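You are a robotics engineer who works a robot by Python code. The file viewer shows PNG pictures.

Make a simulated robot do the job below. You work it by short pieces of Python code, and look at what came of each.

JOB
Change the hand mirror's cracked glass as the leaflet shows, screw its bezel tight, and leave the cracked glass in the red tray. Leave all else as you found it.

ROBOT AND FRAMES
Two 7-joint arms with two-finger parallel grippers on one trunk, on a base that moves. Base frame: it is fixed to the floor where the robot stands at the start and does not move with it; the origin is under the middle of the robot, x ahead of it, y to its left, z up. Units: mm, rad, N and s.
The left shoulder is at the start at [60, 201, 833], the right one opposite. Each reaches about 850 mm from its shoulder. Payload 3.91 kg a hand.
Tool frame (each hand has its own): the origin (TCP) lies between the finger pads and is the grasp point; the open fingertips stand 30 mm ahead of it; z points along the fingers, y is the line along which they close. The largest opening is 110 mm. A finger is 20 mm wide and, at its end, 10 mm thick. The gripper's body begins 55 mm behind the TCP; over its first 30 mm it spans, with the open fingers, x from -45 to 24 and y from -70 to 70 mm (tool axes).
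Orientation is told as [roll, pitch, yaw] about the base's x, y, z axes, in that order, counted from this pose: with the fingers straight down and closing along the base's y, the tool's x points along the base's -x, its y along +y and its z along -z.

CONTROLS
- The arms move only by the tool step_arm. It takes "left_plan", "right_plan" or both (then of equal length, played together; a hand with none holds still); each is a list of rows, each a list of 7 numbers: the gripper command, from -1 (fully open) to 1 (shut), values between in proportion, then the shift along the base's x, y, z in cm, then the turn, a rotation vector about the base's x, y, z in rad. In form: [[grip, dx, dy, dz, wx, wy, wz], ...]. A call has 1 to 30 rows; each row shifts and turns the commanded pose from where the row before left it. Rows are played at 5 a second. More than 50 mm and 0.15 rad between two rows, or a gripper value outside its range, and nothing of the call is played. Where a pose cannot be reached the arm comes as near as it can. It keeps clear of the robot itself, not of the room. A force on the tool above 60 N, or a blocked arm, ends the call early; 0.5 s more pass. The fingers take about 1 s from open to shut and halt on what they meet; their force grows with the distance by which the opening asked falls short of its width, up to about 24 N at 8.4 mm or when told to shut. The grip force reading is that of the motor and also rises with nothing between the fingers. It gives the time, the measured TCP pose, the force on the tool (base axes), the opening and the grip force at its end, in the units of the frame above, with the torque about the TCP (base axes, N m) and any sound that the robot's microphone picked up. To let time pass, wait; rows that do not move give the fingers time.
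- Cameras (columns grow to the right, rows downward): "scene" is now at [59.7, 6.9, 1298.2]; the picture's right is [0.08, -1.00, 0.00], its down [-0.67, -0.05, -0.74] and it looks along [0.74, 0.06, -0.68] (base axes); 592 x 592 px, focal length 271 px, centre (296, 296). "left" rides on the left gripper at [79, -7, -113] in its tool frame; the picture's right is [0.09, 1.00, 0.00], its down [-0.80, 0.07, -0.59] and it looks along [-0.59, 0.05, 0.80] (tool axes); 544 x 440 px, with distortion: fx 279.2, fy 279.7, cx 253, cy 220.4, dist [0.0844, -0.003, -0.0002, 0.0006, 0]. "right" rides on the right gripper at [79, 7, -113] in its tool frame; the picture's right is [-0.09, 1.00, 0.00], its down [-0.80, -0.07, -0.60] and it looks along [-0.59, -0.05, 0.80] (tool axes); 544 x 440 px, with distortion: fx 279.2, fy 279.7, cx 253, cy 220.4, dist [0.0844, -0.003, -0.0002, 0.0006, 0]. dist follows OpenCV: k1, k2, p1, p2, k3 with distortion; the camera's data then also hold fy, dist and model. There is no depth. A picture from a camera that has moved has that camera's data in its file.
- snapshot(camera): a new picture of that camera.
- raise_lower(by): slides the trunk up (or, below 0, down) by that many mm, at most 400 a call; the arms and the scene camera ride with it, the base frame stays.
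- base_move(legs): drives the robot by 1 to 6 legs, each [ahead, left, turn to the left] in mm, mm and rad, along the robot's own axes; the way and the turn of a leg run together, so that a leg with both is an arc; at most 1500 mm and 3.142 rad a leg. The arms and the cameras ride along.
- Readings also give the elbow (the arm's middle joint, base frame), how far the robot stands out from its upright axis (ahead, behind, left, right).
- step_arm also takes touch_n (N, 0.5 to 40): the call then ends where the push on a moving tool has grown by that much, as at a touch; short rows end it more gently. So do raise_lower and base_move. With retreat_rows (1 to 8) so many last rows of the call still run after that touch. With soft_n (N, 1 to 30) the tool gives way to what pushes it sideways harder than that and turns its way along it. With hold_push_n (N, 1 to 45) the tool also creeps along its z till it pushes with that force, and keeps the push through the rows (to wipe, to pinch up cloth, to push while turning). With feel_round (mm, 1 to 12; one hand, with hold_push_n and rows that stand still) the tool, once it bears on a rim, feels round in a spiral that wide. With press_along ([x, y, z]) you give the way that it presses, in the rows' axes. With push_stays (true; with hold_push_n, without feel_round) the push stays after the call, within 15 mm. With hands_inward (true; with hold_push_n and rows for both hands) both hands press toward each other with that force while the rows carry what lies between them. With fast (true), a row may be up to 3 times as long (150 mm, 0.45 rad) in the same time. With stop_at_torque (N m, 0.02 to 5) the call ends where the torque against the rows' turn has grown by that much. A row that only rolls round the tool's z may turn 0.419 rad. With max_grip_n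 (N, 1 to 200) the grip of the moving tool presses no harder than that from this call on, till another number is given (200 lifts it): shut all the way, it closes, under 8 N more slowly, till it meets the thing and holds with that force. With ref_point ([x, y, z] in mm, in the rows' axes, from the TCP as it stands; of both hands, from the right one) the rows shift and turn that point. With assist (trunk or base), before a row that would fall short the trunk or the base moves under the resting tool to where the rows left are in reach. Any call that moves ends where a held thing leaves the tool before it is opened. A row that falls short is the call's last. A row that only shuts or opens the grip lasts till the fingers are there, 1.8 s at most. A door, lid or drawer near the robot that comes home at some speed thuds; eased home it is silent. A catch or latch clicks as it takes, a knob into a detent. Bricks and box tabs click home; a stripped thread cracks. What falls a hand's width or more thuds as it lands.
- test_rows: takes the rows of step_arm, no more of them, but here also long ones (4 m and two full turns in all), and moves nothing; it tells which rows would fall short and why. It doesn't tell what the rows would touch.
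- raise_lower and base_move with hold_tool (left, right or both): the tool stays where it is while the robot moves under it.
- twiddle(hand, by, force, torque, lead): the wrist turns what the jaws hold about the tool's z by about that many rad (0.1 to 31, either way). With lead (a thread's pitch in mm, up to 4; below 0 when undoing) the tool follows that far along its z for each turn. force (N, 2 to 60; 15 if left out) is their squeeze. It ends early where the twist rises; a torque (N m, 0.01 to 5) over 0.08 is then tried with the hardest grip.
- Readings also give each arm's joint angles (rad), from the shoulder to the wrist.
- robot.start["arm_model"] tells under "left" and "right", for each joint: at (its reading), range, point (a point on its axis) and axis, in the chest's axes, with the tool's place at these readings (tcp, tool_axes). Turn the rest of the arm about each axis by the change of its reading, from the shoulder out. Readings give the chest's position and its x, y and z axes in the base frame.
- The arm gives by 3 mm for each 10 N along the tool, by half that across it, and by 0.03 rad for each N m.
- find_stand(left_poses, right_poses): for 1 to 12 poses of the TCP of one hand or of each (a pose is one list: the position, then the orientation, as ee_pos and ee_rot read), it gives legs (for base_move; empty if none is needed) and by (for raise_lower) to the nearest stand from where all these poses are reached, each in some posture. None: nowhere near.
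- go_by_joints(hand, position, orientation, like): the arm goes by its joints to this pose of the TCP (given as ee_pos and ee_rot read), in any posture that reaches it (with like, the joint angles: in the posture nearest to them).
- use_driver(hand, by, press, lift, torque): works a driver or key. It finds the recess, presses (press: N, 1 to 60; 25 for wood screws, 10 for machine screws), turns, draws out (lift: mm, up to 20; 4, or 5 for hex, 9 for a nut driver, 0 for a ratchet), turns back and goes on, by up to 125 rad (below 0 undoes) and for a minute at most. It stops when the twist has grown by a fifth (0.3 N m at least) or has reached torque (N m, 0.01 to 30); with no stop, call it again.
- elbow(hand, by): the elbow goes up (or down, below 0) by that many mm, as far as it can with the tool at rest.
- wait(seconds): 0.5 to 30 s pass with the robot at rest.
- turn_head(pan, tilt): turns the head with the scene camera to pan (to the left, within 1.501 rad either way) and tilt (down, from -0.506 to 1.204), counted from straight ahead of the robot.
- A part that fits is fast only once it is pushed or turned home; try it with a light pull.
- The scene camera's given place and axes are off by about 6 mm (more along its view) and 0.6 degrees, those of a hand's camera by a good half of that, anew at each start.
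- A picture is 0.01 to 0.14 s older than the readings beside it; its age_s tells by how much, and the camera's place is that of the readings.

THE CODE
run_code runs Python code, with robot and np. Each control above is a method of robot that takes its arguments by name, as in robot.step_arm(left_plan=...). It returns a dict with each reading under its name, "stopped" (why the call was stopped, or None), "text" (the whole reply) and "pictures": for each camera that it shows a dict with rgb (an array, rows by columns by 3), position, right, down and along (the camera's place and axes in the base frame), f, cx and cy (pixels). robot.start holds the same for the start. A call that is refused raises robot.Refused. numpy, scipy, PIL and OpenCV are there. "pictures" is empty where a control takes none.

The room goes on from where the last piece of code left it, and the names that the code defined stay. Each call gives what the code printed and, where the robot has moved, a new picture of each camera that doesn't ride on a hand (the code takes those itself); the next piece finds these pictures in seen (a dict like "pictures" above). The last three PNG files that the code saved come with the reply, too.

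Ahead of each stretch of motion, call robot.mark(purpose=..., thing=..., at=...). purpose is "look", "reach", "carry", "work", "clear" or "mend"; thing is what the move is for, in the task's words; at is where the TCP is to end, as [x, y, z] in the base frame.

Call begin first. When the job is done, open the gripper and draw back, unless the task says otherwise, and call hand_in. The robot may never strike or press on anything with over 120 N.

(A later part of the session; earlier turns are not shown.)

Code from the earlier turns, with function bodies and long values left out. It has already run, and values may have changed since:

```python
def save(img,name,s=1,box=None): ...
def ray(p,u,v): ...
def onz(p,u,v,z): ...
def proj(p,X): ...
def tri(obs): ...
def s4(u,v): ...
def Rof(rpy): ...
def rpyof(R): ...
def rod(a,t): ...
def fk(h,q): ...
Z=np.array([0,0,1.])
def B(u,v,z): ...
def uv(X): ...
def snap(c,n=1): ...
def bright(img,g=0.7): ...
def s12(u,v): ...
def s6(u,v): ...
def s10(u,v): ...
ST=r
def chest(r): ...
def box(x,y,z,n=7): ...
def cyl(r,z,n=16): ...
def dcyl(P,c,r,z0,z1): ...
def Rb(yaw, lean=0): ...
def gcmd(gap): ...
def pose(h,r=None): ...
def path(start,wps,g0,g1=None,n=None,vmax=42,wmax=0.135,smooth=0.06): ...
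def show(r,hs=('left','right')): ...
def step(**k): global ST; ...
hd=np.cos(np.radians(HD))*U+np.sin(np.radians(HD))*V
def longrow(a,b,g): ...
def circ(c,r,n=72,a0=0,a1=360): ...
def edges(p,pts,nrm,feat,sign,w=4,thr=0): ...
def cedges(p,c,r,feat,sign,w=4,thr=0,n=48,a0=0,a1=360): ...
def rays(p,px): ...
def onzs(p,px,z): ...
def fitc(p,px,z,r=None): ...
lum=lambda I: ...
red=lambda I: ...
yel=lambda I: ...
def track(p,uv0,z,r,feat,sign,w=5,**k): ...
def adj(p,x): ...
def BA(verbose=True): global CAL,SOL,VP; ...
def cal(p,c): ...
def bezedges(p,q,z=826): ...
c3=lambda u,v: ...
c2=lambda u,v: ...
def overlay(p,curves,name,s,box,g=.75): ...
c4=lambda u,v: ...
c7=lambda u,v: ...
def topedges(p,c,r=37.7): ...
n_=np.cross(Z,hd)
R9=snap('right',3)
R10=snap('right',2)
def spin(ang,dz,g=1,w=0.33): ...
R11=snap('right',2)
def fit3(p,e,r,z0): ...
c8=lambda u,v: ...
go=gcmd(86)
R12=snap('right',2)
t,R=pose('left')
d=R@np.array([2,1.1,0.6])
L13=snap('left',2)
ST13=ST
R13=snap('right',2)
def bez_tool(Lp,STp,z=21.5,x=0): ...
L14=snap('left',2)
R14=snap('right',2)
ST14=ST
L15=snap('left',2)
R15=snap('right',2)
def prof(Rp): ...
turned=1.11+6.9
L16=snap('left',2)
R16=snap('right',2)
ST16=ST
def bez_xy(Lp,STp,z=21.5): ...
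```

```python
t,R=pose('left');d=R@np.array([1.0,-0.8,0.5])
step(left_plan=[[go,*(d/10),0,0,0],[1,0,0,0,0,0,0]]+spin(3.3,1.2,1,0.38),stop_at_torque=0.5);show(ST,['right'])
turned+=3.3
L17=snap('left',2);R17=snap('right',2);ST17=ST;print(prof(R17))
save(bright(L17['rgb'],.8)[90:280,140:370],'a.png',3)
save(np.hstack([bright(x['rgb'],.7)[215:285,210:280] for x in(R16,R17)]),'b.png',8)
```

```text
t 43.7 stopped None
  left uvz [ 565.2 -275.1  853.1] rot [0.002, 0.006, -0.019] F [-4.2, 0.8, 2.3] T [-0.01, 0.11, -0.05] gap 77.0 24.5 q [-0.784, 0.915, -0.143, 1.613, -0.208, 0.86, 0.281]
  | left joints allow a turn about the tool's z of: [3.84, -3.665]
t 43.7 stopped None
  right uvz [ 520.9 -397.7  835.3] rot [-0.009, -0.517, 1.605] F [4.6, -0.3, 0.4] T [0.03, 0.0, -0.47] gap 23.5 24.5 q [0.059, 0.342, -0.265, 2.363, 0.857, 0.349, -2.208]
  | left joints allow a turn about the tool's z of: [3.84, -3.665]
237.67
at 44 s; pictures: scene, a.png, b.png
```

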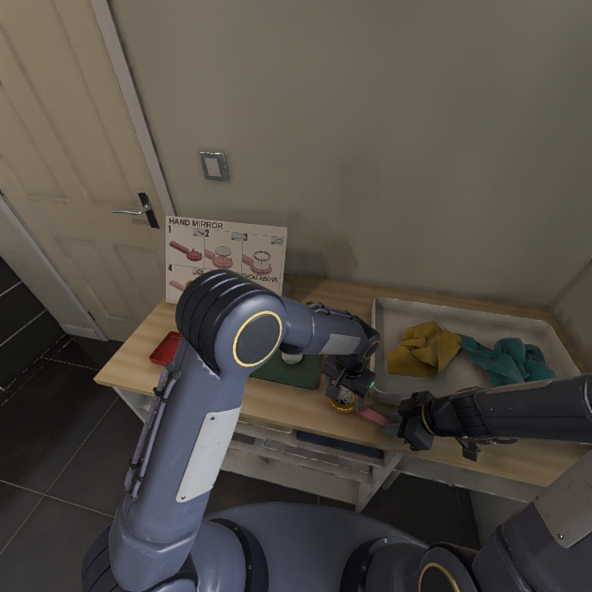

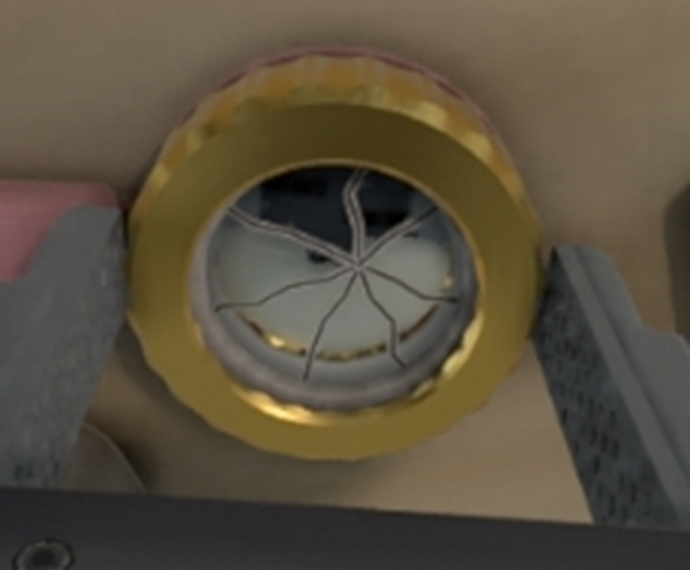

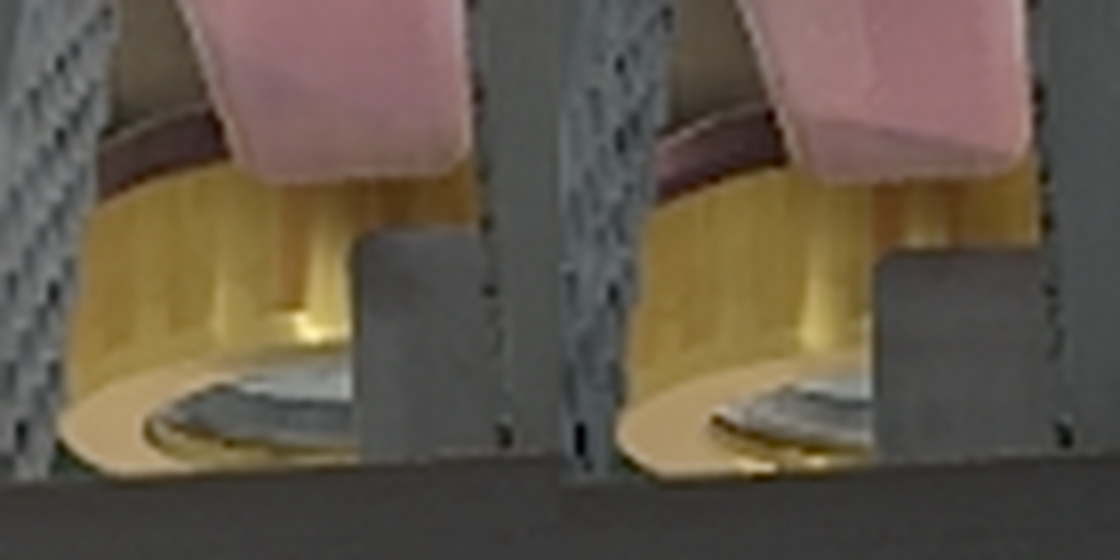

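```python
def spin2(ang,d,g=1,w=0.38):
    rows=spin(ang,d[2],g,w);n=min(4,len(rows))
    for i in range(n): rows[i][1]=d[0]/10/n;rows[i][2]=d[1]/10/n
    return rows
step(left_plan=spin2(3.3,[-1.0,0.2,1.2]),stop_at_torque=0.5);show(ST,['right'])
turned+=3.3
L18=snap('left',2);R18=snap('right',2);ST18=ST;print(prof(R18),turned)
save(bright(L18['rgb'],.8)[90:280,140:370],'a.png',3)
save(np.hstack([bright(x['rgb'],.7)[215:285,210:280] for x in(R17,R18)]),'b.png',8)
```

```text
t 46.1 stopped None
  left uvz [ 565.7 -273.6  852. ] rot [0.002, 0.006, -3.003] F [1.7, 1.1, -1.7] T [0.06, -0.02, -0.05] gap 77.0 23.3 q [-1.285, 1.173, -0.942, 1.625, 0.705, 0.984, 2.906]
  | left joints allow a turn about the tool's z of: [6.283, -0.349]
t 46.1 stopped None
  right uvz [ 519.  -396.3  835.6] rot [-0.008, -0.516, 1.626] F [-1.2, -0.6, 2.3] T [-0.03, 0.0, 0.27] gap 23.5 23.4 q [0.056, 0.344, -0.271, 2.361, 0.838, 0.361, -2.211]
  | left joints allow a turn about the tool's z of: [6.283, -0.349]
238.31 14.61
at 46 s; pictures: scene, a.png, b.png
```

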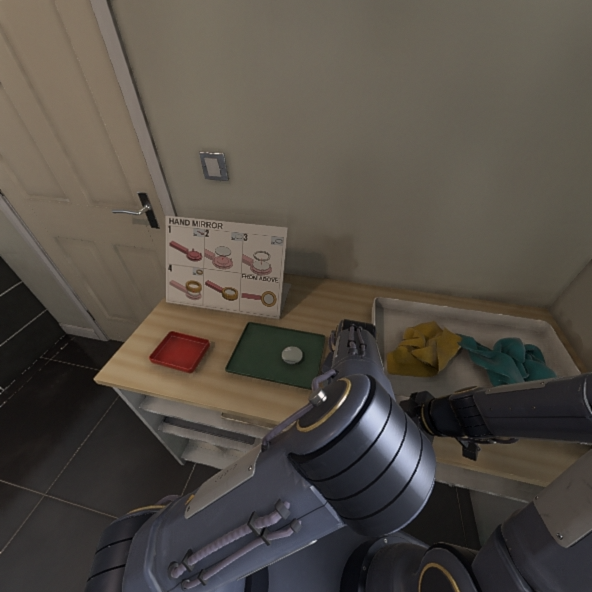

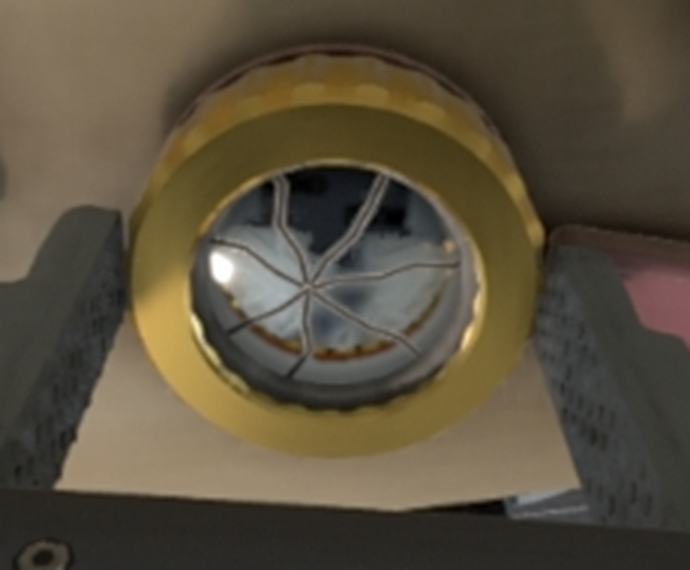

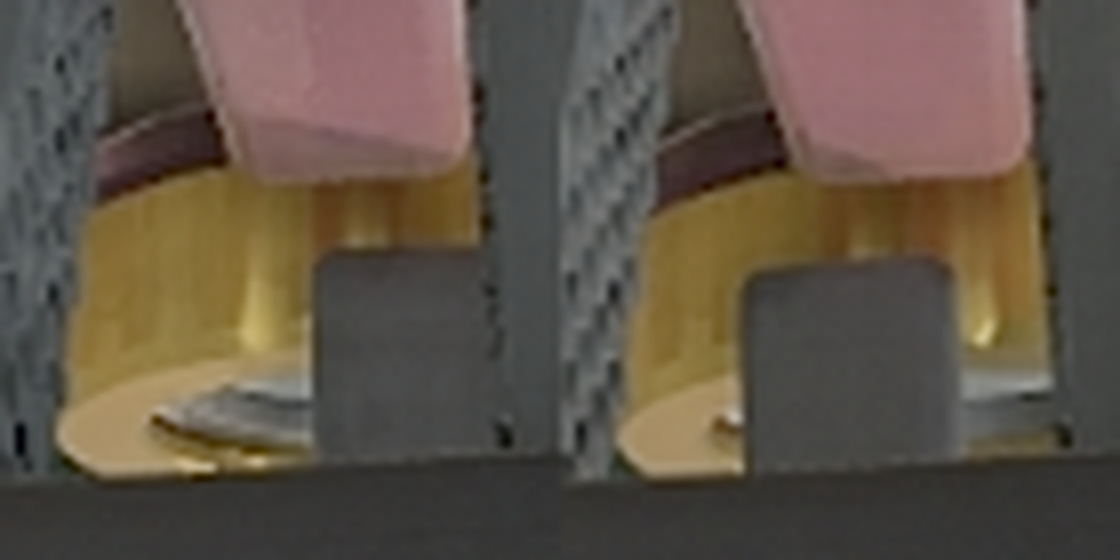

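```python
step(left_plan=[[go,0,0,0,0,0,0]]+spin(-6.6,-1.7,go,0.4),stop_at_torque=0.4)
L19=snap('left',2);R19=snap('right',2);ST19=ST
c=bez_xy(L19,ST19);print(prof(R19))
t,R=pose('left');dt=R.T@(c-t)-[-0.5,1.0,21.5];print(dt)
if np.abs(dt).max()<3:
    d=R@(dt*[.7,.7,0])
    step(left_plan=[[go,*(d/10),0,0,0],[1,0,0,0,0,0,0]]+spin2(3.3,[-0.6,0.2,1.5]),stop_at_torque=0.5);show(ST,['right'])
    turned+=3.3
L20=snap('left',2);R20=snap('right',2);ST20=ST;print(prof(R20),turned)
save(np.hstack([bright(x['rgb'],.8)[90:280,140:370] for x in(L19,L20)]),'a.png',3)
save(np.hstack([bright(x['rgb'],.7)[215:285,210:280] for x in(R19,R20)]),'b.png',8)
```

```text
t 50.8 stopped None
  left uvz [ 565.4 -273.9  851.9] rot [-0.002, 0.001, 2.959] F [-0.4, -1.0, -0.3] T [-0.02, 0.02, 0.01] gap 86.0 0.1 q [-0.302, 0.997, 0.565, 1.621, -0.867, 1.077, -2.566]
  | left joints allow a turn about the tool's z of: [0.524, -6.283]
bezel in tool [ 1.21  1.69 21.5 ] 36.94 [ 565.6 -276.   830.4]
238.43
[ 1.71078073  0.6857629  -0.00216075]
t 53.9 stopped None
  left uvz [ 563.9 -274.3  853.4] rot [0.004, 0.003, -0.011] F [-1.7, 0.0, -0.3] T [0.02, 0.04, 0.02] gap 77.5 24.1 q [-0.808, 0.913, -0.173, 1.618, -0.18, 0.853, 0.269]
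  | left joints allow a turn about the tool's z of: [3.84, -3.665]
t 53.9 stopped None
  right uvz [ 520.1 -396.   836.2] rot [-0.009, -0.516, 1.61] F [2.8, -1.8, 0.5] T [-0.01, 0.01, -0.3] gap 23.4 23.4 q [0.056, 0.339, -0.269, 2.365, 0.85, 0.353, -2.206]
  | left joints allow a turn about the tool's z of: [3.84, -3.665]
238.78 17.91
at 54 s; pictures: scene, a.png, b.png
```

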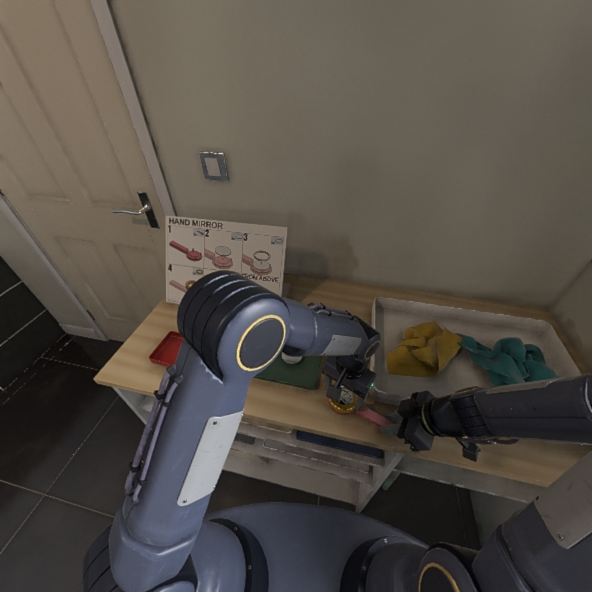

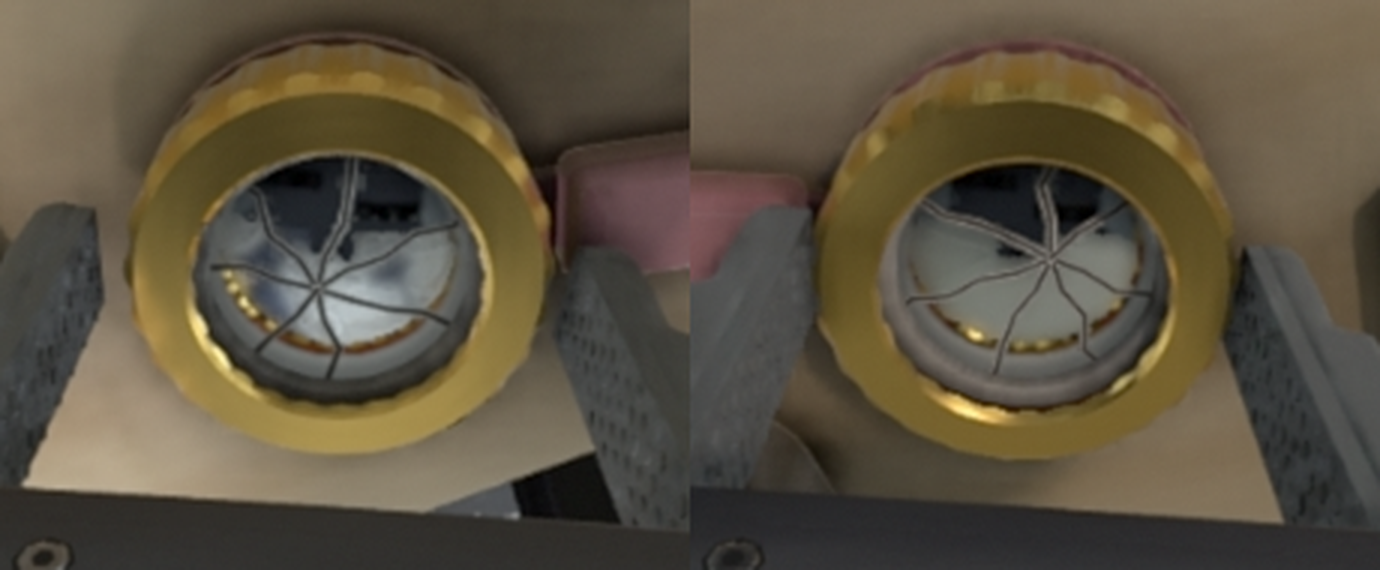

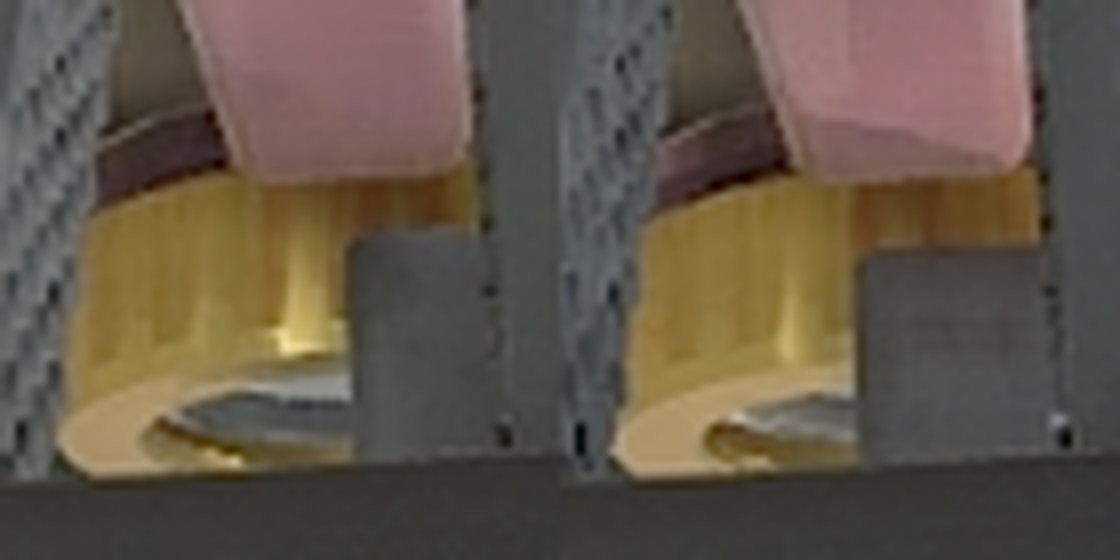

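```python
step(left_plan=spin2(1.3,[-0.5,0.2,1.4]),stop_at_torque=0.5);show(ST,['right'])
turned+=1.3
L21=snap('left',2);R21=snap('right',2);ST21=ST;print(prof(R21),turned)
save(np.hstack([bright(x['rgb'],.8)[90:280,140:370] for x in(L20,L21)]),'a.png',3)
save(np.hstack([bright(x['rgb'],.7)[215:285,210:280] for x in(R20,R21)]),'b.png',8)
```

```text
t 55.3 stopped None
  left uvz [ 566.2 -272.4  853.7] rot [0.003, 0.004, 1.28] F [-0.2, 0.1, 0.4] T [0.02, -0.01, 0.01] gap 77.4 23.9 q [-1.007, 0.963, -0.478, 1.616, 0.162, 0.857, 1.297]
  | left joints allow a turn about the tool's z of: [5.061, -2.269]
t 55.3 stopped None
  right uvz [ 520.5 -396.6  836. ] rot [-0.01, -0.516, 1.619] F [0.5, 0.9, 0.1] T [0.0, -0.06, -0.1] gap 23.5 23.9 q [0.056, 0.34, -0.269, 2.365, 0.845, 0.354, -2.21]
  | left joints allow a turn about the tool's z of: [5.061, -2.269]
242.33 19.21
at 55 s; pictures: scene, a.png, b.png
```

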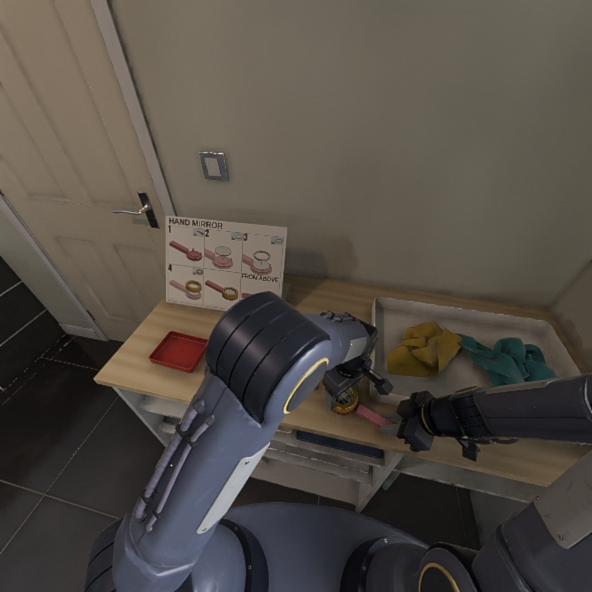

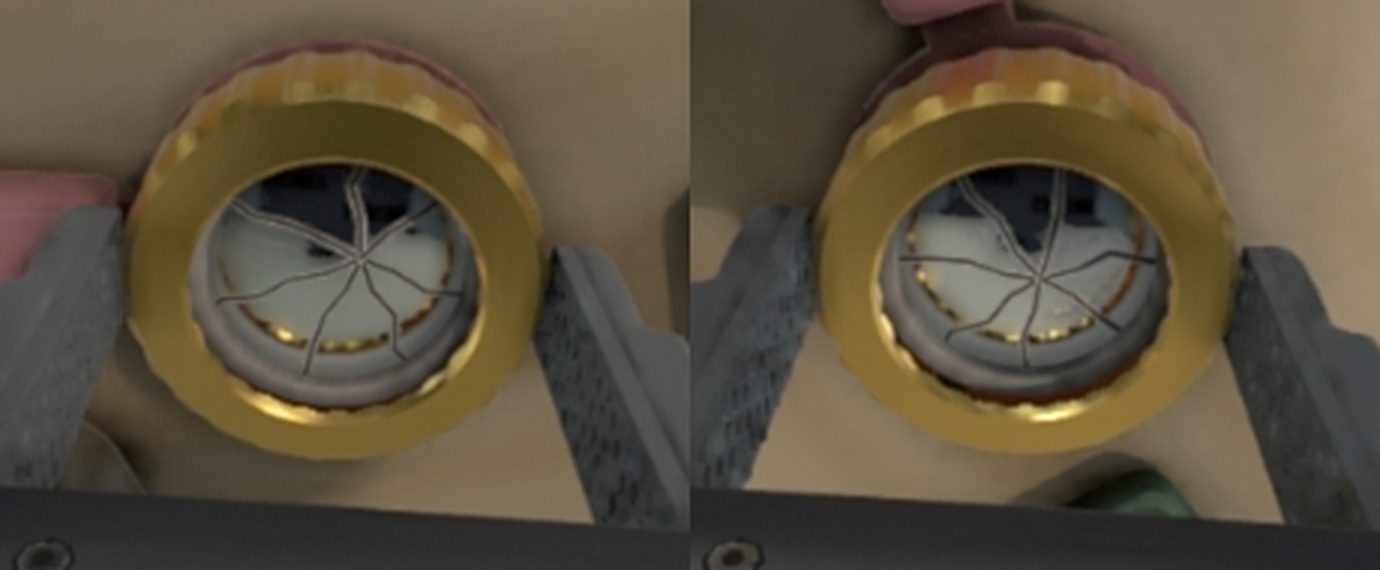

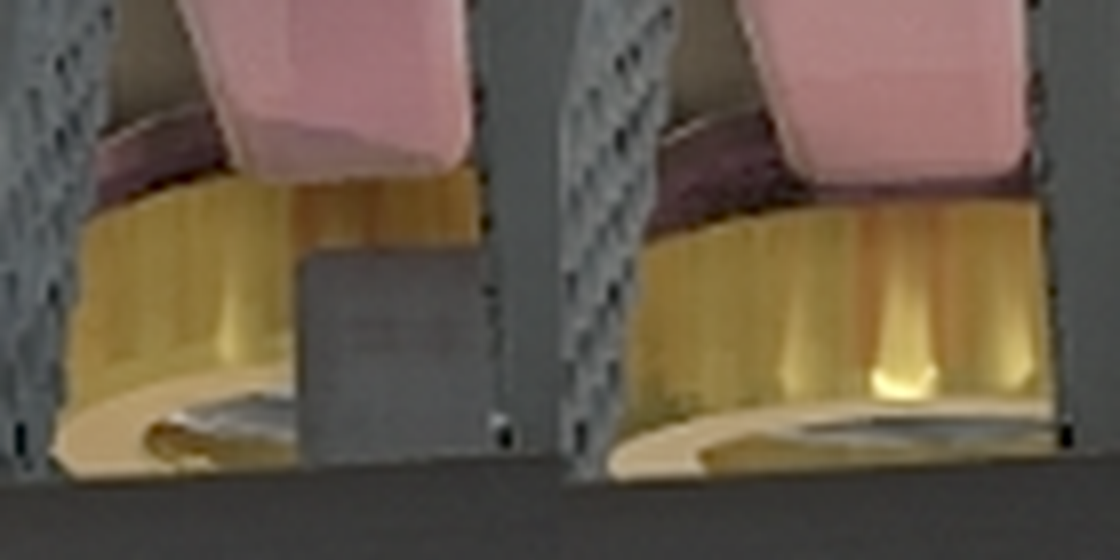

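```python
BZ=B(630,0,0)
robot.mark(purpose='carry',thing='bezel',at=(BZ+847*Z).round(0).tolist())
step(left_plan=[[1,0,0,.5,0,0,0]]*4,touch_n=4)
L22=snap('left',3);R22=snap('right',3);ST22=ST
save(bright(L22['rgb'],.7),'a.png',5,(140,70,370,270))
save(bright(R22['rgb'],.6),'b.png',12,(205,210,285,285))
```

```text
t 56.5 stopped None
  left uvz [ 564.7 -275.2  874.1] rot [-0.001, 0.005, 1.275] F [0.3, -0.1, -0.3] T [-0.02, -0.02, -0.05] gap 77.4 23.5 q [-1.026, 0.927, -0.489, 1.604, 0.15, 0.906, 1.306]
  | left joints allow a turn about the tool's z of: [5.061, -2.269]
at 56 s; pictures: scene, a.png, b.png
```

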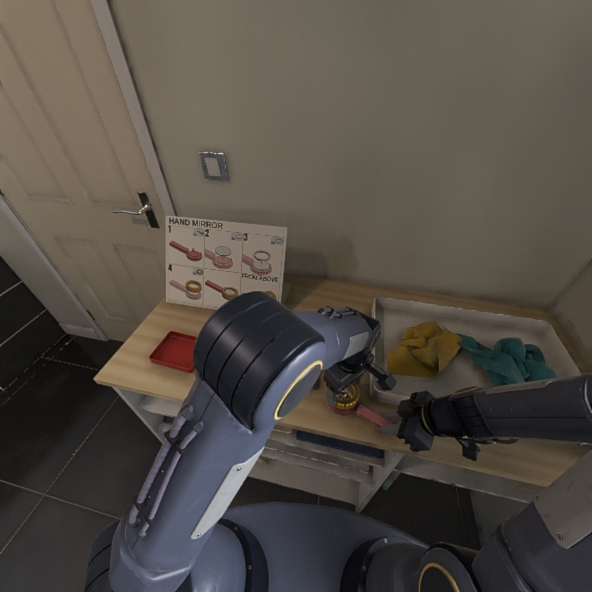

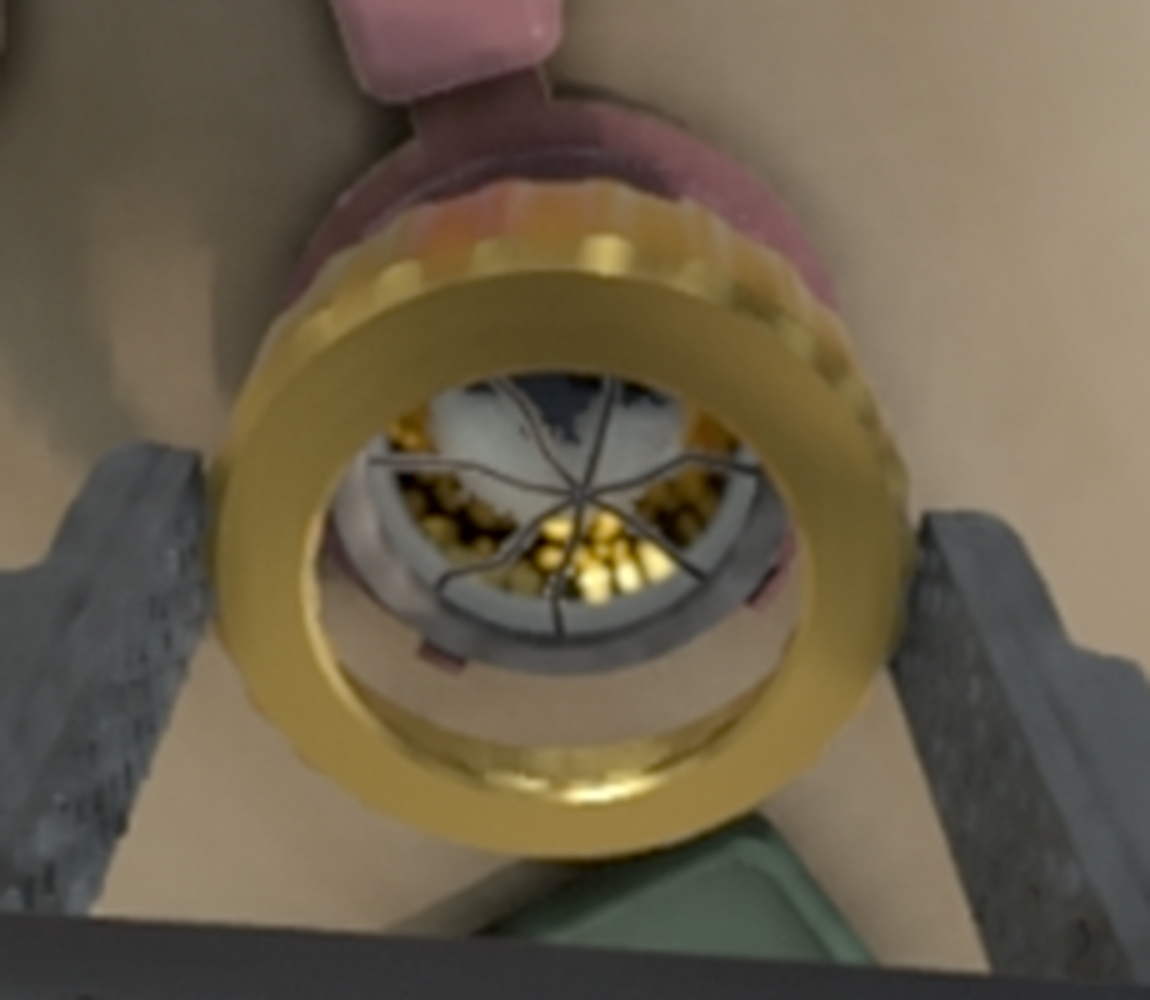

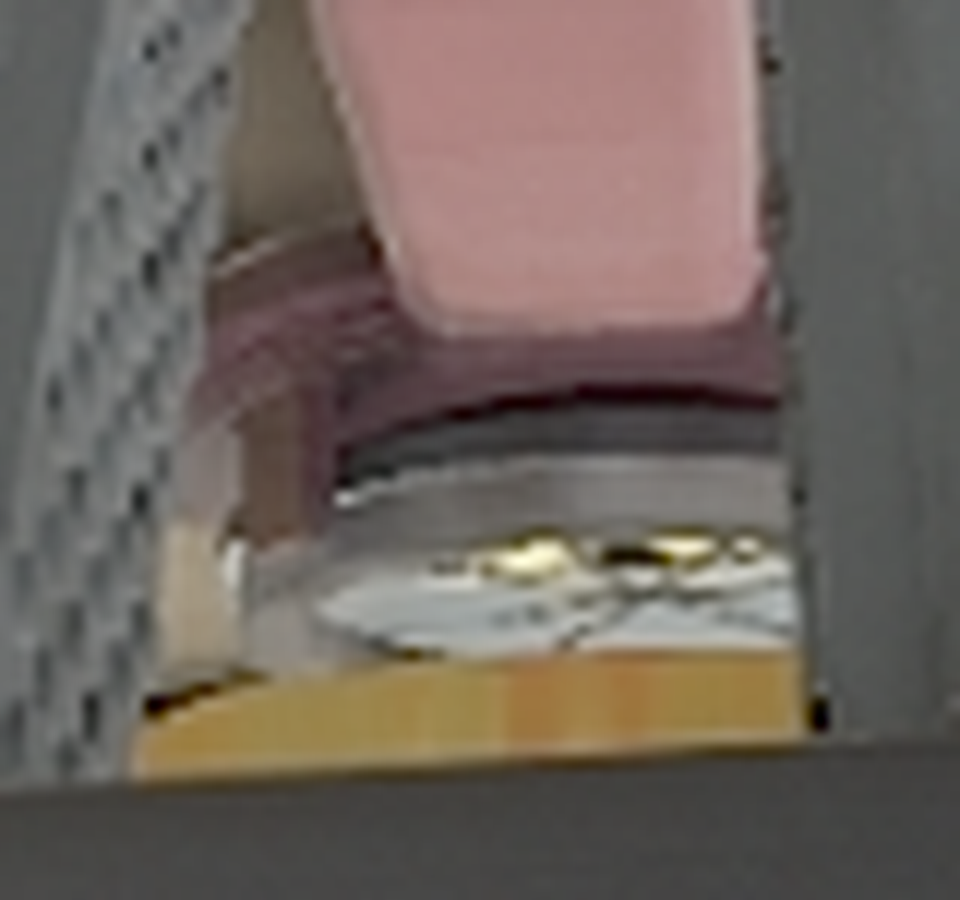

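```python
BZ=B(628,0,0)
t,R=pose('left')
step(left_plan=path((t,R),[(B(568,-262,897),Rb(42)),(B(622,-20,897),Rb(-22)),(BZ+857*Z,Rb(-30))],1))
L23=snap('left',3);ST23=ST;R23=snap('right',4);S23=snap('scene',4)
step(left_plan=path(pose('left'),[(BZ+841*Z,Rb(-30))],1,n=8),touch_n=2.5)
L24=snap('left',3);ST24=ST
save(bright(L24['rgb'],.7),'a.png',2)
save(bright(R23['rgb'],.6),'b.png',12,(205,210,285,285))
save(bright(S23['rgb'],.6),'c.png',14,(315,375,405,445))
```

```text
t 59.5 stopped None
  left uvz [626.9  -0.9 857.7] rot [0.005, -0.001, -0.127] F [-0.7, 0.6, 0.2] T [0.0, -0.03, -0.02] gap 77.4 23.2 q [-0.269, 0.716, -0.262, 1.604, -0.237, 0.873, -0.443]
  | left joints allow a turn about the tool's z of: [2.967, -4.363]
t 61.4 stopped stopped in row 7 (left hand): the force on the tool changed by as much as was asked; the commanded pose now lies on the row's line, as far along as the tool got
  left uvz [629.8   1.6 846.5] rot [0.005, -0.003, -0.125] F [0.5, 0.6, -1.0] T [0.01, 0.03, 0.01] gap 77.4 23.7 q [-0.255, 0.738, -0.262, 1.606, -0.237, 0.846, -0.445]
  | left joints allow a turn about the tool's z of: [2.967, -4.363]
  | stopped in row 7 (left hand): the force on the tool changed by as much as was asked; the commanded pose now lies on the row's line, as far along as the tool got
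at 61 s; pictures: scene, a.png, b.png, c.png
```

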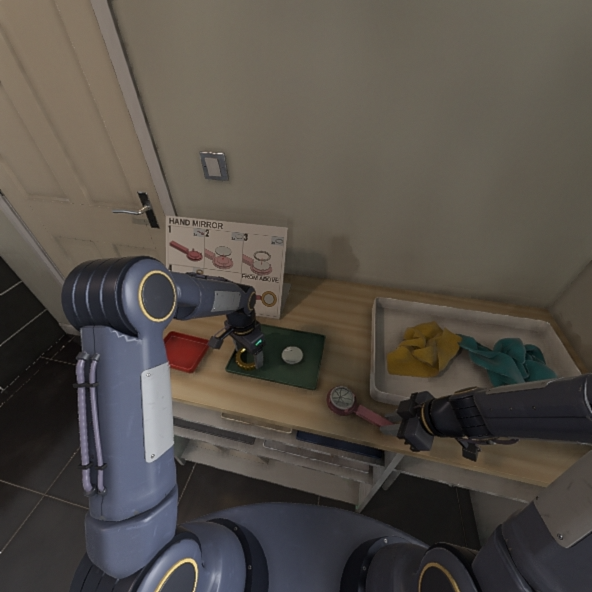

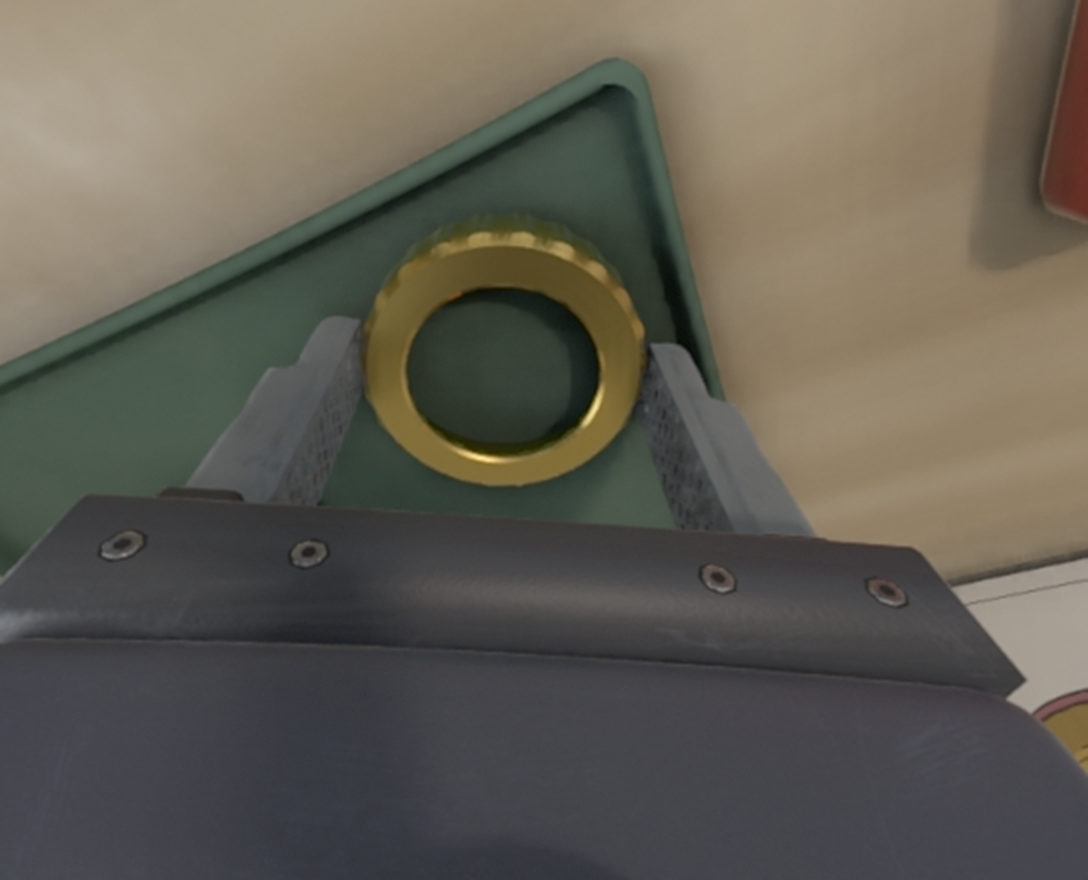

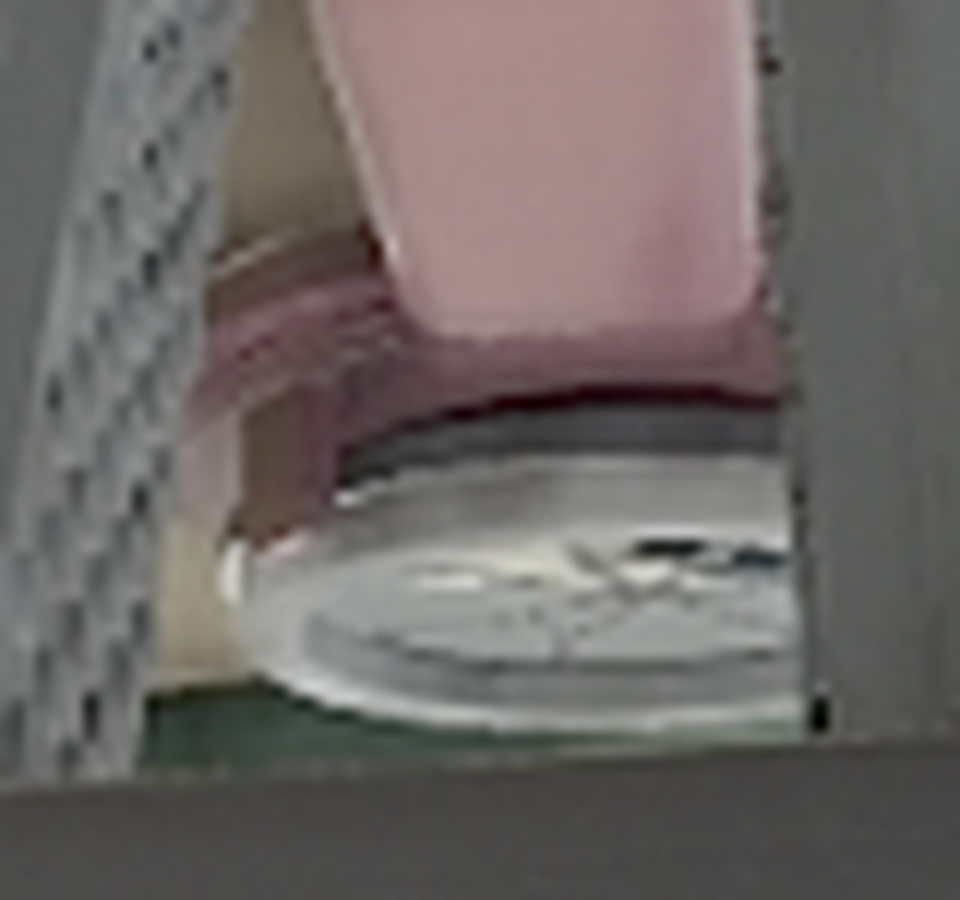

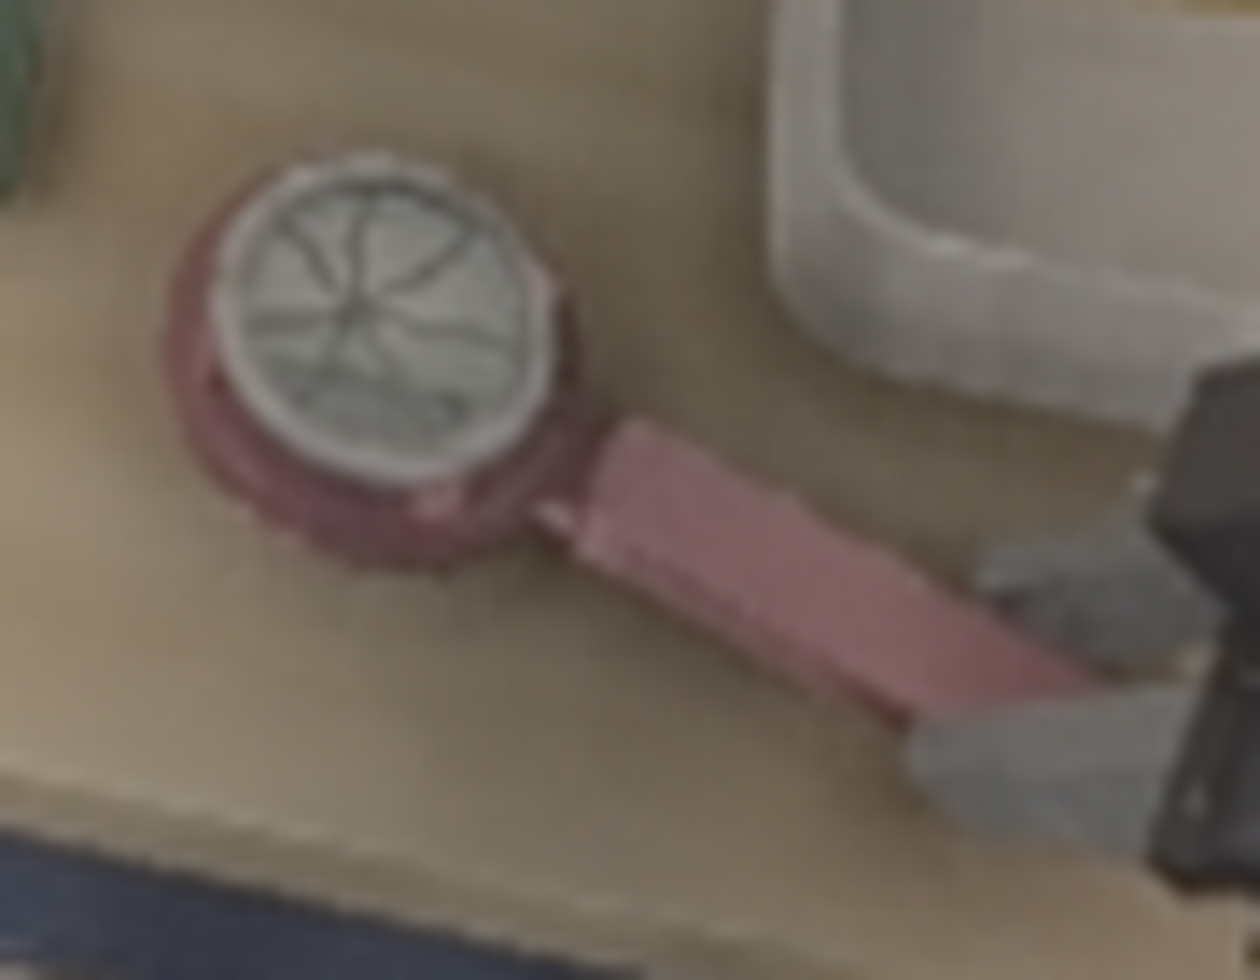

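```python
BZpose=pose('left');Mc=B(564.5,-274.6,0)
robot.mark(purpose='clear',thing='bezel',at=(BZ+885*Z).round(0).tolist())
step(left_plan=[[gcmd(88),0,0,0,0,0,0]])
L25=snap('left',2);ST25=ST
robot.mark(purpose='reach',thing='ring on the cracked glass',at=(Mc+864*Z).round(0).tolist())
rows=path(pose('left'),[(B(628,-5,885),Rb(-30)),(B(568,-262,885),Rb(-20)),(Mc+864*Z,Rb(-20))],gcmd(88))
for r_ in rows[3:]: r_[0]=gcmd(69)
step(left_plan=rows)
L26=snap('left',4);ST26=ST;R26=snap('right',3)
save(bright(L26['rgb'],.7),'a.png',6,(150,90,350,250))
save(bright(R26['rgb'],.6),'b.png',12,(205,210,285,285))
```

```text
t 62.1 stopped None
  left uvz [628.3   3.1 844.3] rot [-0.003, -0.003, -0.124] F [-0.7, 1.2, 0.2] T [0.02, 0.03, 0.0] gap 88.3 0.0 q [-0.248, 0.738, -0.257, 1.607, -0.232, 0.843, -0.452]
  | left joints allow a turn about the tool's z of: [2.967, -4.363]
t 64.6 stopped None
  left uvz [ 566.6 -277.3  864.7] rot [0.003, 0.004, 0.037] F [0.1, 0.1, 0.0] T [-0.02, 0.0, -0.02] gap 69.1 0.0 q [-0.834, 0.899, -0.201, 1.6, -0.147, 0.885, 0.295]
  | left joints allow a turn about the tool's z of: [3.84, -3.491]
at 65 s; pictures: scene, a.png, b.png
```

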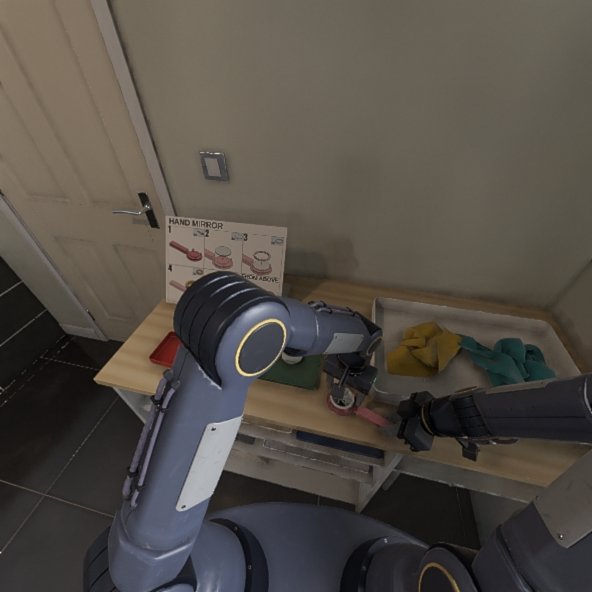

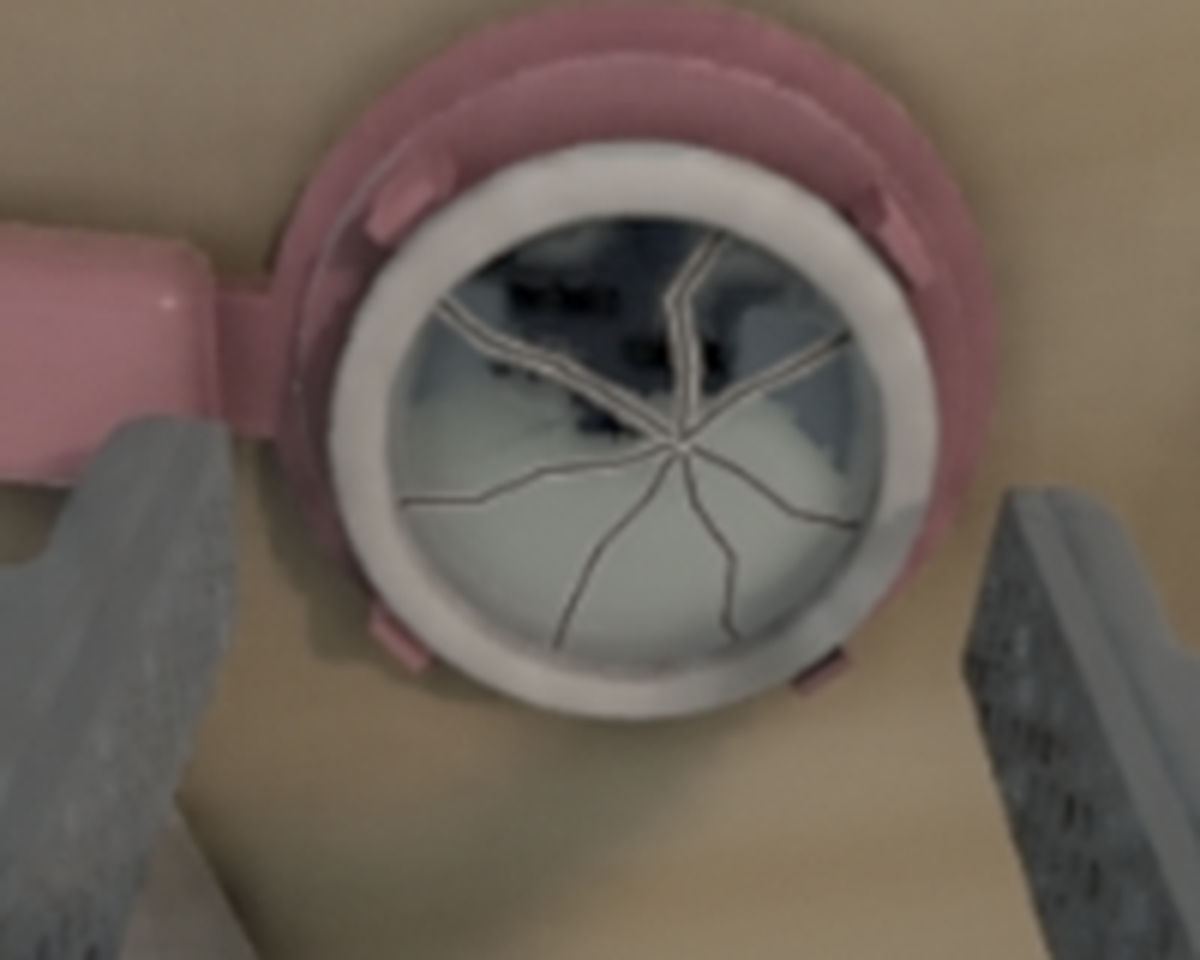

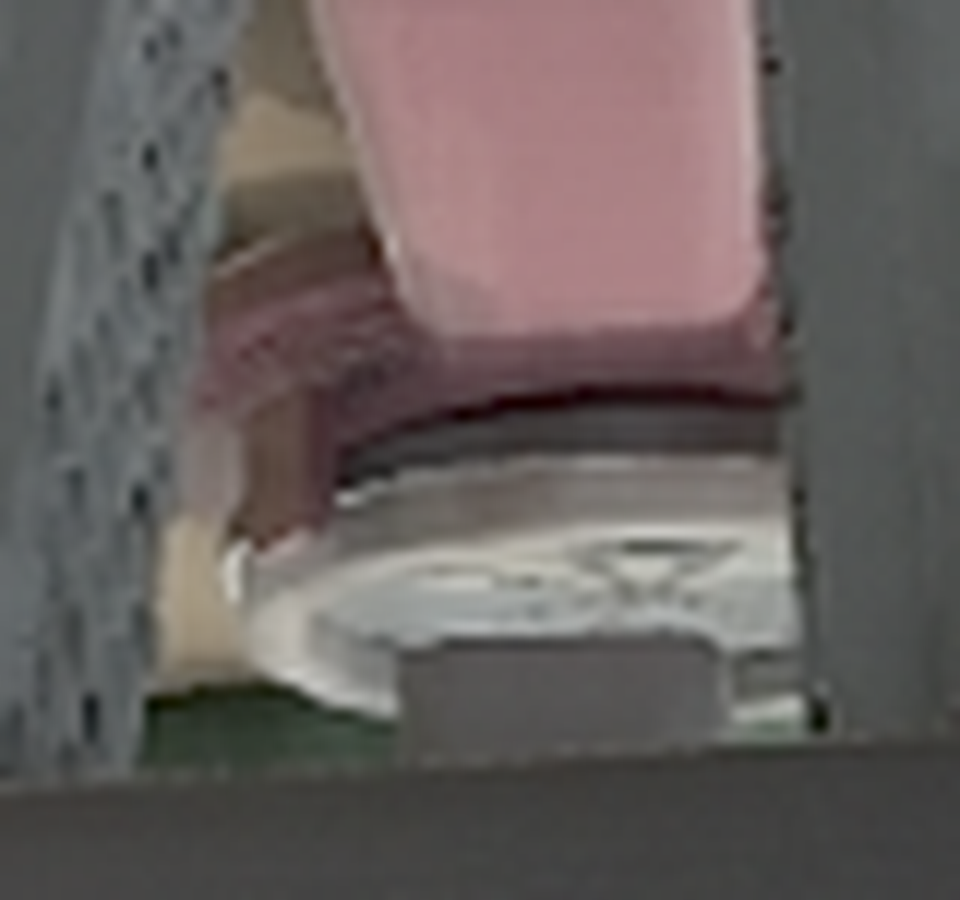

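```python
RP=cal(R26,'right');c12=lambda u,v:(205+u/12,210+v/12)
def zat(px,s,p=None):
    p=p or RP;d=rays(p,px)[0];k=(s-(p['position']-Mc)@hd)/(d@hd);X=p['position']+k*d;return round(X[2],2),round((X-Mc)@n_,2)
print('glass bottom',zat(c12(650,402),30),'top',zat(c12(650,453),30),'ring top',zat(c12(650,520),30),'ring far',zat(c12(650,730),-30),'post top',zat(c12(275,545),23),'post foot',zat(c12(275,405),23))
print('finger',zat(c12(560,638),45.5),zat(c12(398,680),45),zat(c12(728,680),45),'handle',zat(c12(560,328),48))
t,R=pose('left');p=cal(L26,'left');c6=lambda u,v:(150+u/6,90+v/6)
grey=lambda I:I[...,2]+I[...,1]-1.6*I[...,0]
for z in (821,823,825):
    e,c,r_,m=track(p,c6(632,428),z,30,grey,-1,thr=1);print(z,uv(c),round(r_,2),round(m,2),(R.T@(c-t)).round(2))
    print('  posts',[(R.T@(onz(p,*c6(*q),z-1)-t)).round(1).tolist() for q in [(402,212),(908,248),(400,645),(826,676)]])
pink=lambda I:100*(I[...,0]-I[...,1])/(I[...,0]+I[...,1]+10)
e=cedges(p,Mc+803*Z+(c-Mc)*[1,1,0],38,pink,-1,5,1,30,95,225);c2_,r2,m=fitc(p,e,803);print('flange',uv(c2_),r2,m,R.T@(c2_-t))
X,e=tri([(cal(L26,'left'),*c6(680,443)),(cal(L22,'left'),140+582/5,70+493/5),(cal(L19,'left'),140+318/3,90+286/3),(cal(L18,'left'),140+309/3,90+287/3),(cal(L20,'left'),140+360/3,90+259/3)]);print('crack',uv(X),e)
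```

```text
glass bottom (np.float64(812.93), np.float64(-3.96)) top (np.float64(816.69), np.float64(-3.8)) ring top (np.float64(821.56), np.float64(-3.59)) ring far (np.float64(821.88), np.float64(-0.47)) post top (np.float64(819.76), np.float64(23.82)) post foot (np.float64(809.14), np.float64(23.86))
finger (np.float64(833.76), np.float64(1.91)) (np.float64(835.8), np.float64(12.42)) (np.float64(836.9), np.float64(-8.67)) handle (np.float64(813.66), np.float64(1.07))
821 [ 565.7 -273.7  821. ] 30.94 0.2 [ 1.96  3.   43.72]
  posts [[24.8, -20.7, 44.7], [25.5, 26.7, 44.9], [-22.2, -20.6, 44.6], [-22.2, 26.8, 44.7]]
823 [ 564.7 -273.4  823. ] 30.54 0.21 [ 2.93  2.88 41.72]
  posts [[25.5, -20.5, 42.7], [26.2, 26.3, 42.9], [-20.9, -20.4, 42.6], [-21.0, 26.4, 42.7]]
825 [ 563.8 -273.2  825. ] 30.14 0.2 [ 3.9   2.78 39.72]
  posts [[26.2, -20.3, 40.7], [26.8, 25.9, 40.9], [-19.6, -20.2, 40.6], [-19.7, 26.0, 40.7]]
flange [ 566.4 -274.   803. ] 39.94809349523994 0.06731640614989587 [ 1.07155255  2.87320622 61.71367715]
crack [ 564.4 -270.1  820.1] [1.5, 0.3, 1.1, 1.1, 0.2]
at 65 s; pictures: none, as the robot has not moved
```

```python
def tmove(dt,g,n=2,drot=(0,0,0)):
    t,R=pose('left');y=ST['left_ee_rot'][2];d=Rof([0,0,y])@np.array(dt,float)
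    return [[g,*(d/10/n),*(np.array(drot)/n)]]*n
g69=gcmd(69)
robot.mark(purpose='reach',thing='ring on the cracked glass',at=(Mc+850*Z).round(0).tolist())
step(left_plan=tmove([3.2,1.8,7],g69,1)+tmove([0,0,8],g69,2),touch_n=3)
L27=snap('left',3);ST27=ST;R27=snap('right',3)
def ring_tool(Lp,STp,z,q=(252,178)):
    t,R=pose('left',STp);p=cal(Lp,'left')
    e,c,r_,m=track(p,q,t[2]-z,30.4,grey,-1,thr=1);print('ring',uv(c),round(r_,2),round(m,2),(R.T@(c-t)).round(2));return R.T@(c-t)
ring_tool(L27,ST27,26.2)
save(bright(L27['rgb'],.7),'a.png',6,(150,90,350,250))
save(bright(R27['rgb'],.6),'b.png',12,(205,210,285,285))
```

```text
t 65.6 stopped None
  left uvz [ 563.7 -274.1  850.7] rot [0.003, 0.003, 0.037] F [-0.8, -0.1, -0.7] T [0.04, 0.01, 0.01] gap 69.1 0.1 q [-0.826, 0.916, -0.202, 1.625, -0.15, 0.843, 0.295]
  | left joints allow a turn about the tool's z of: [3.84, -3.491]
ring [ 562.5 -273.9  824.5] 29.76 0.24 [ 1.12 -0.29 26.2 ]
at 66 s; pictures: scene, a.png, b.png
```

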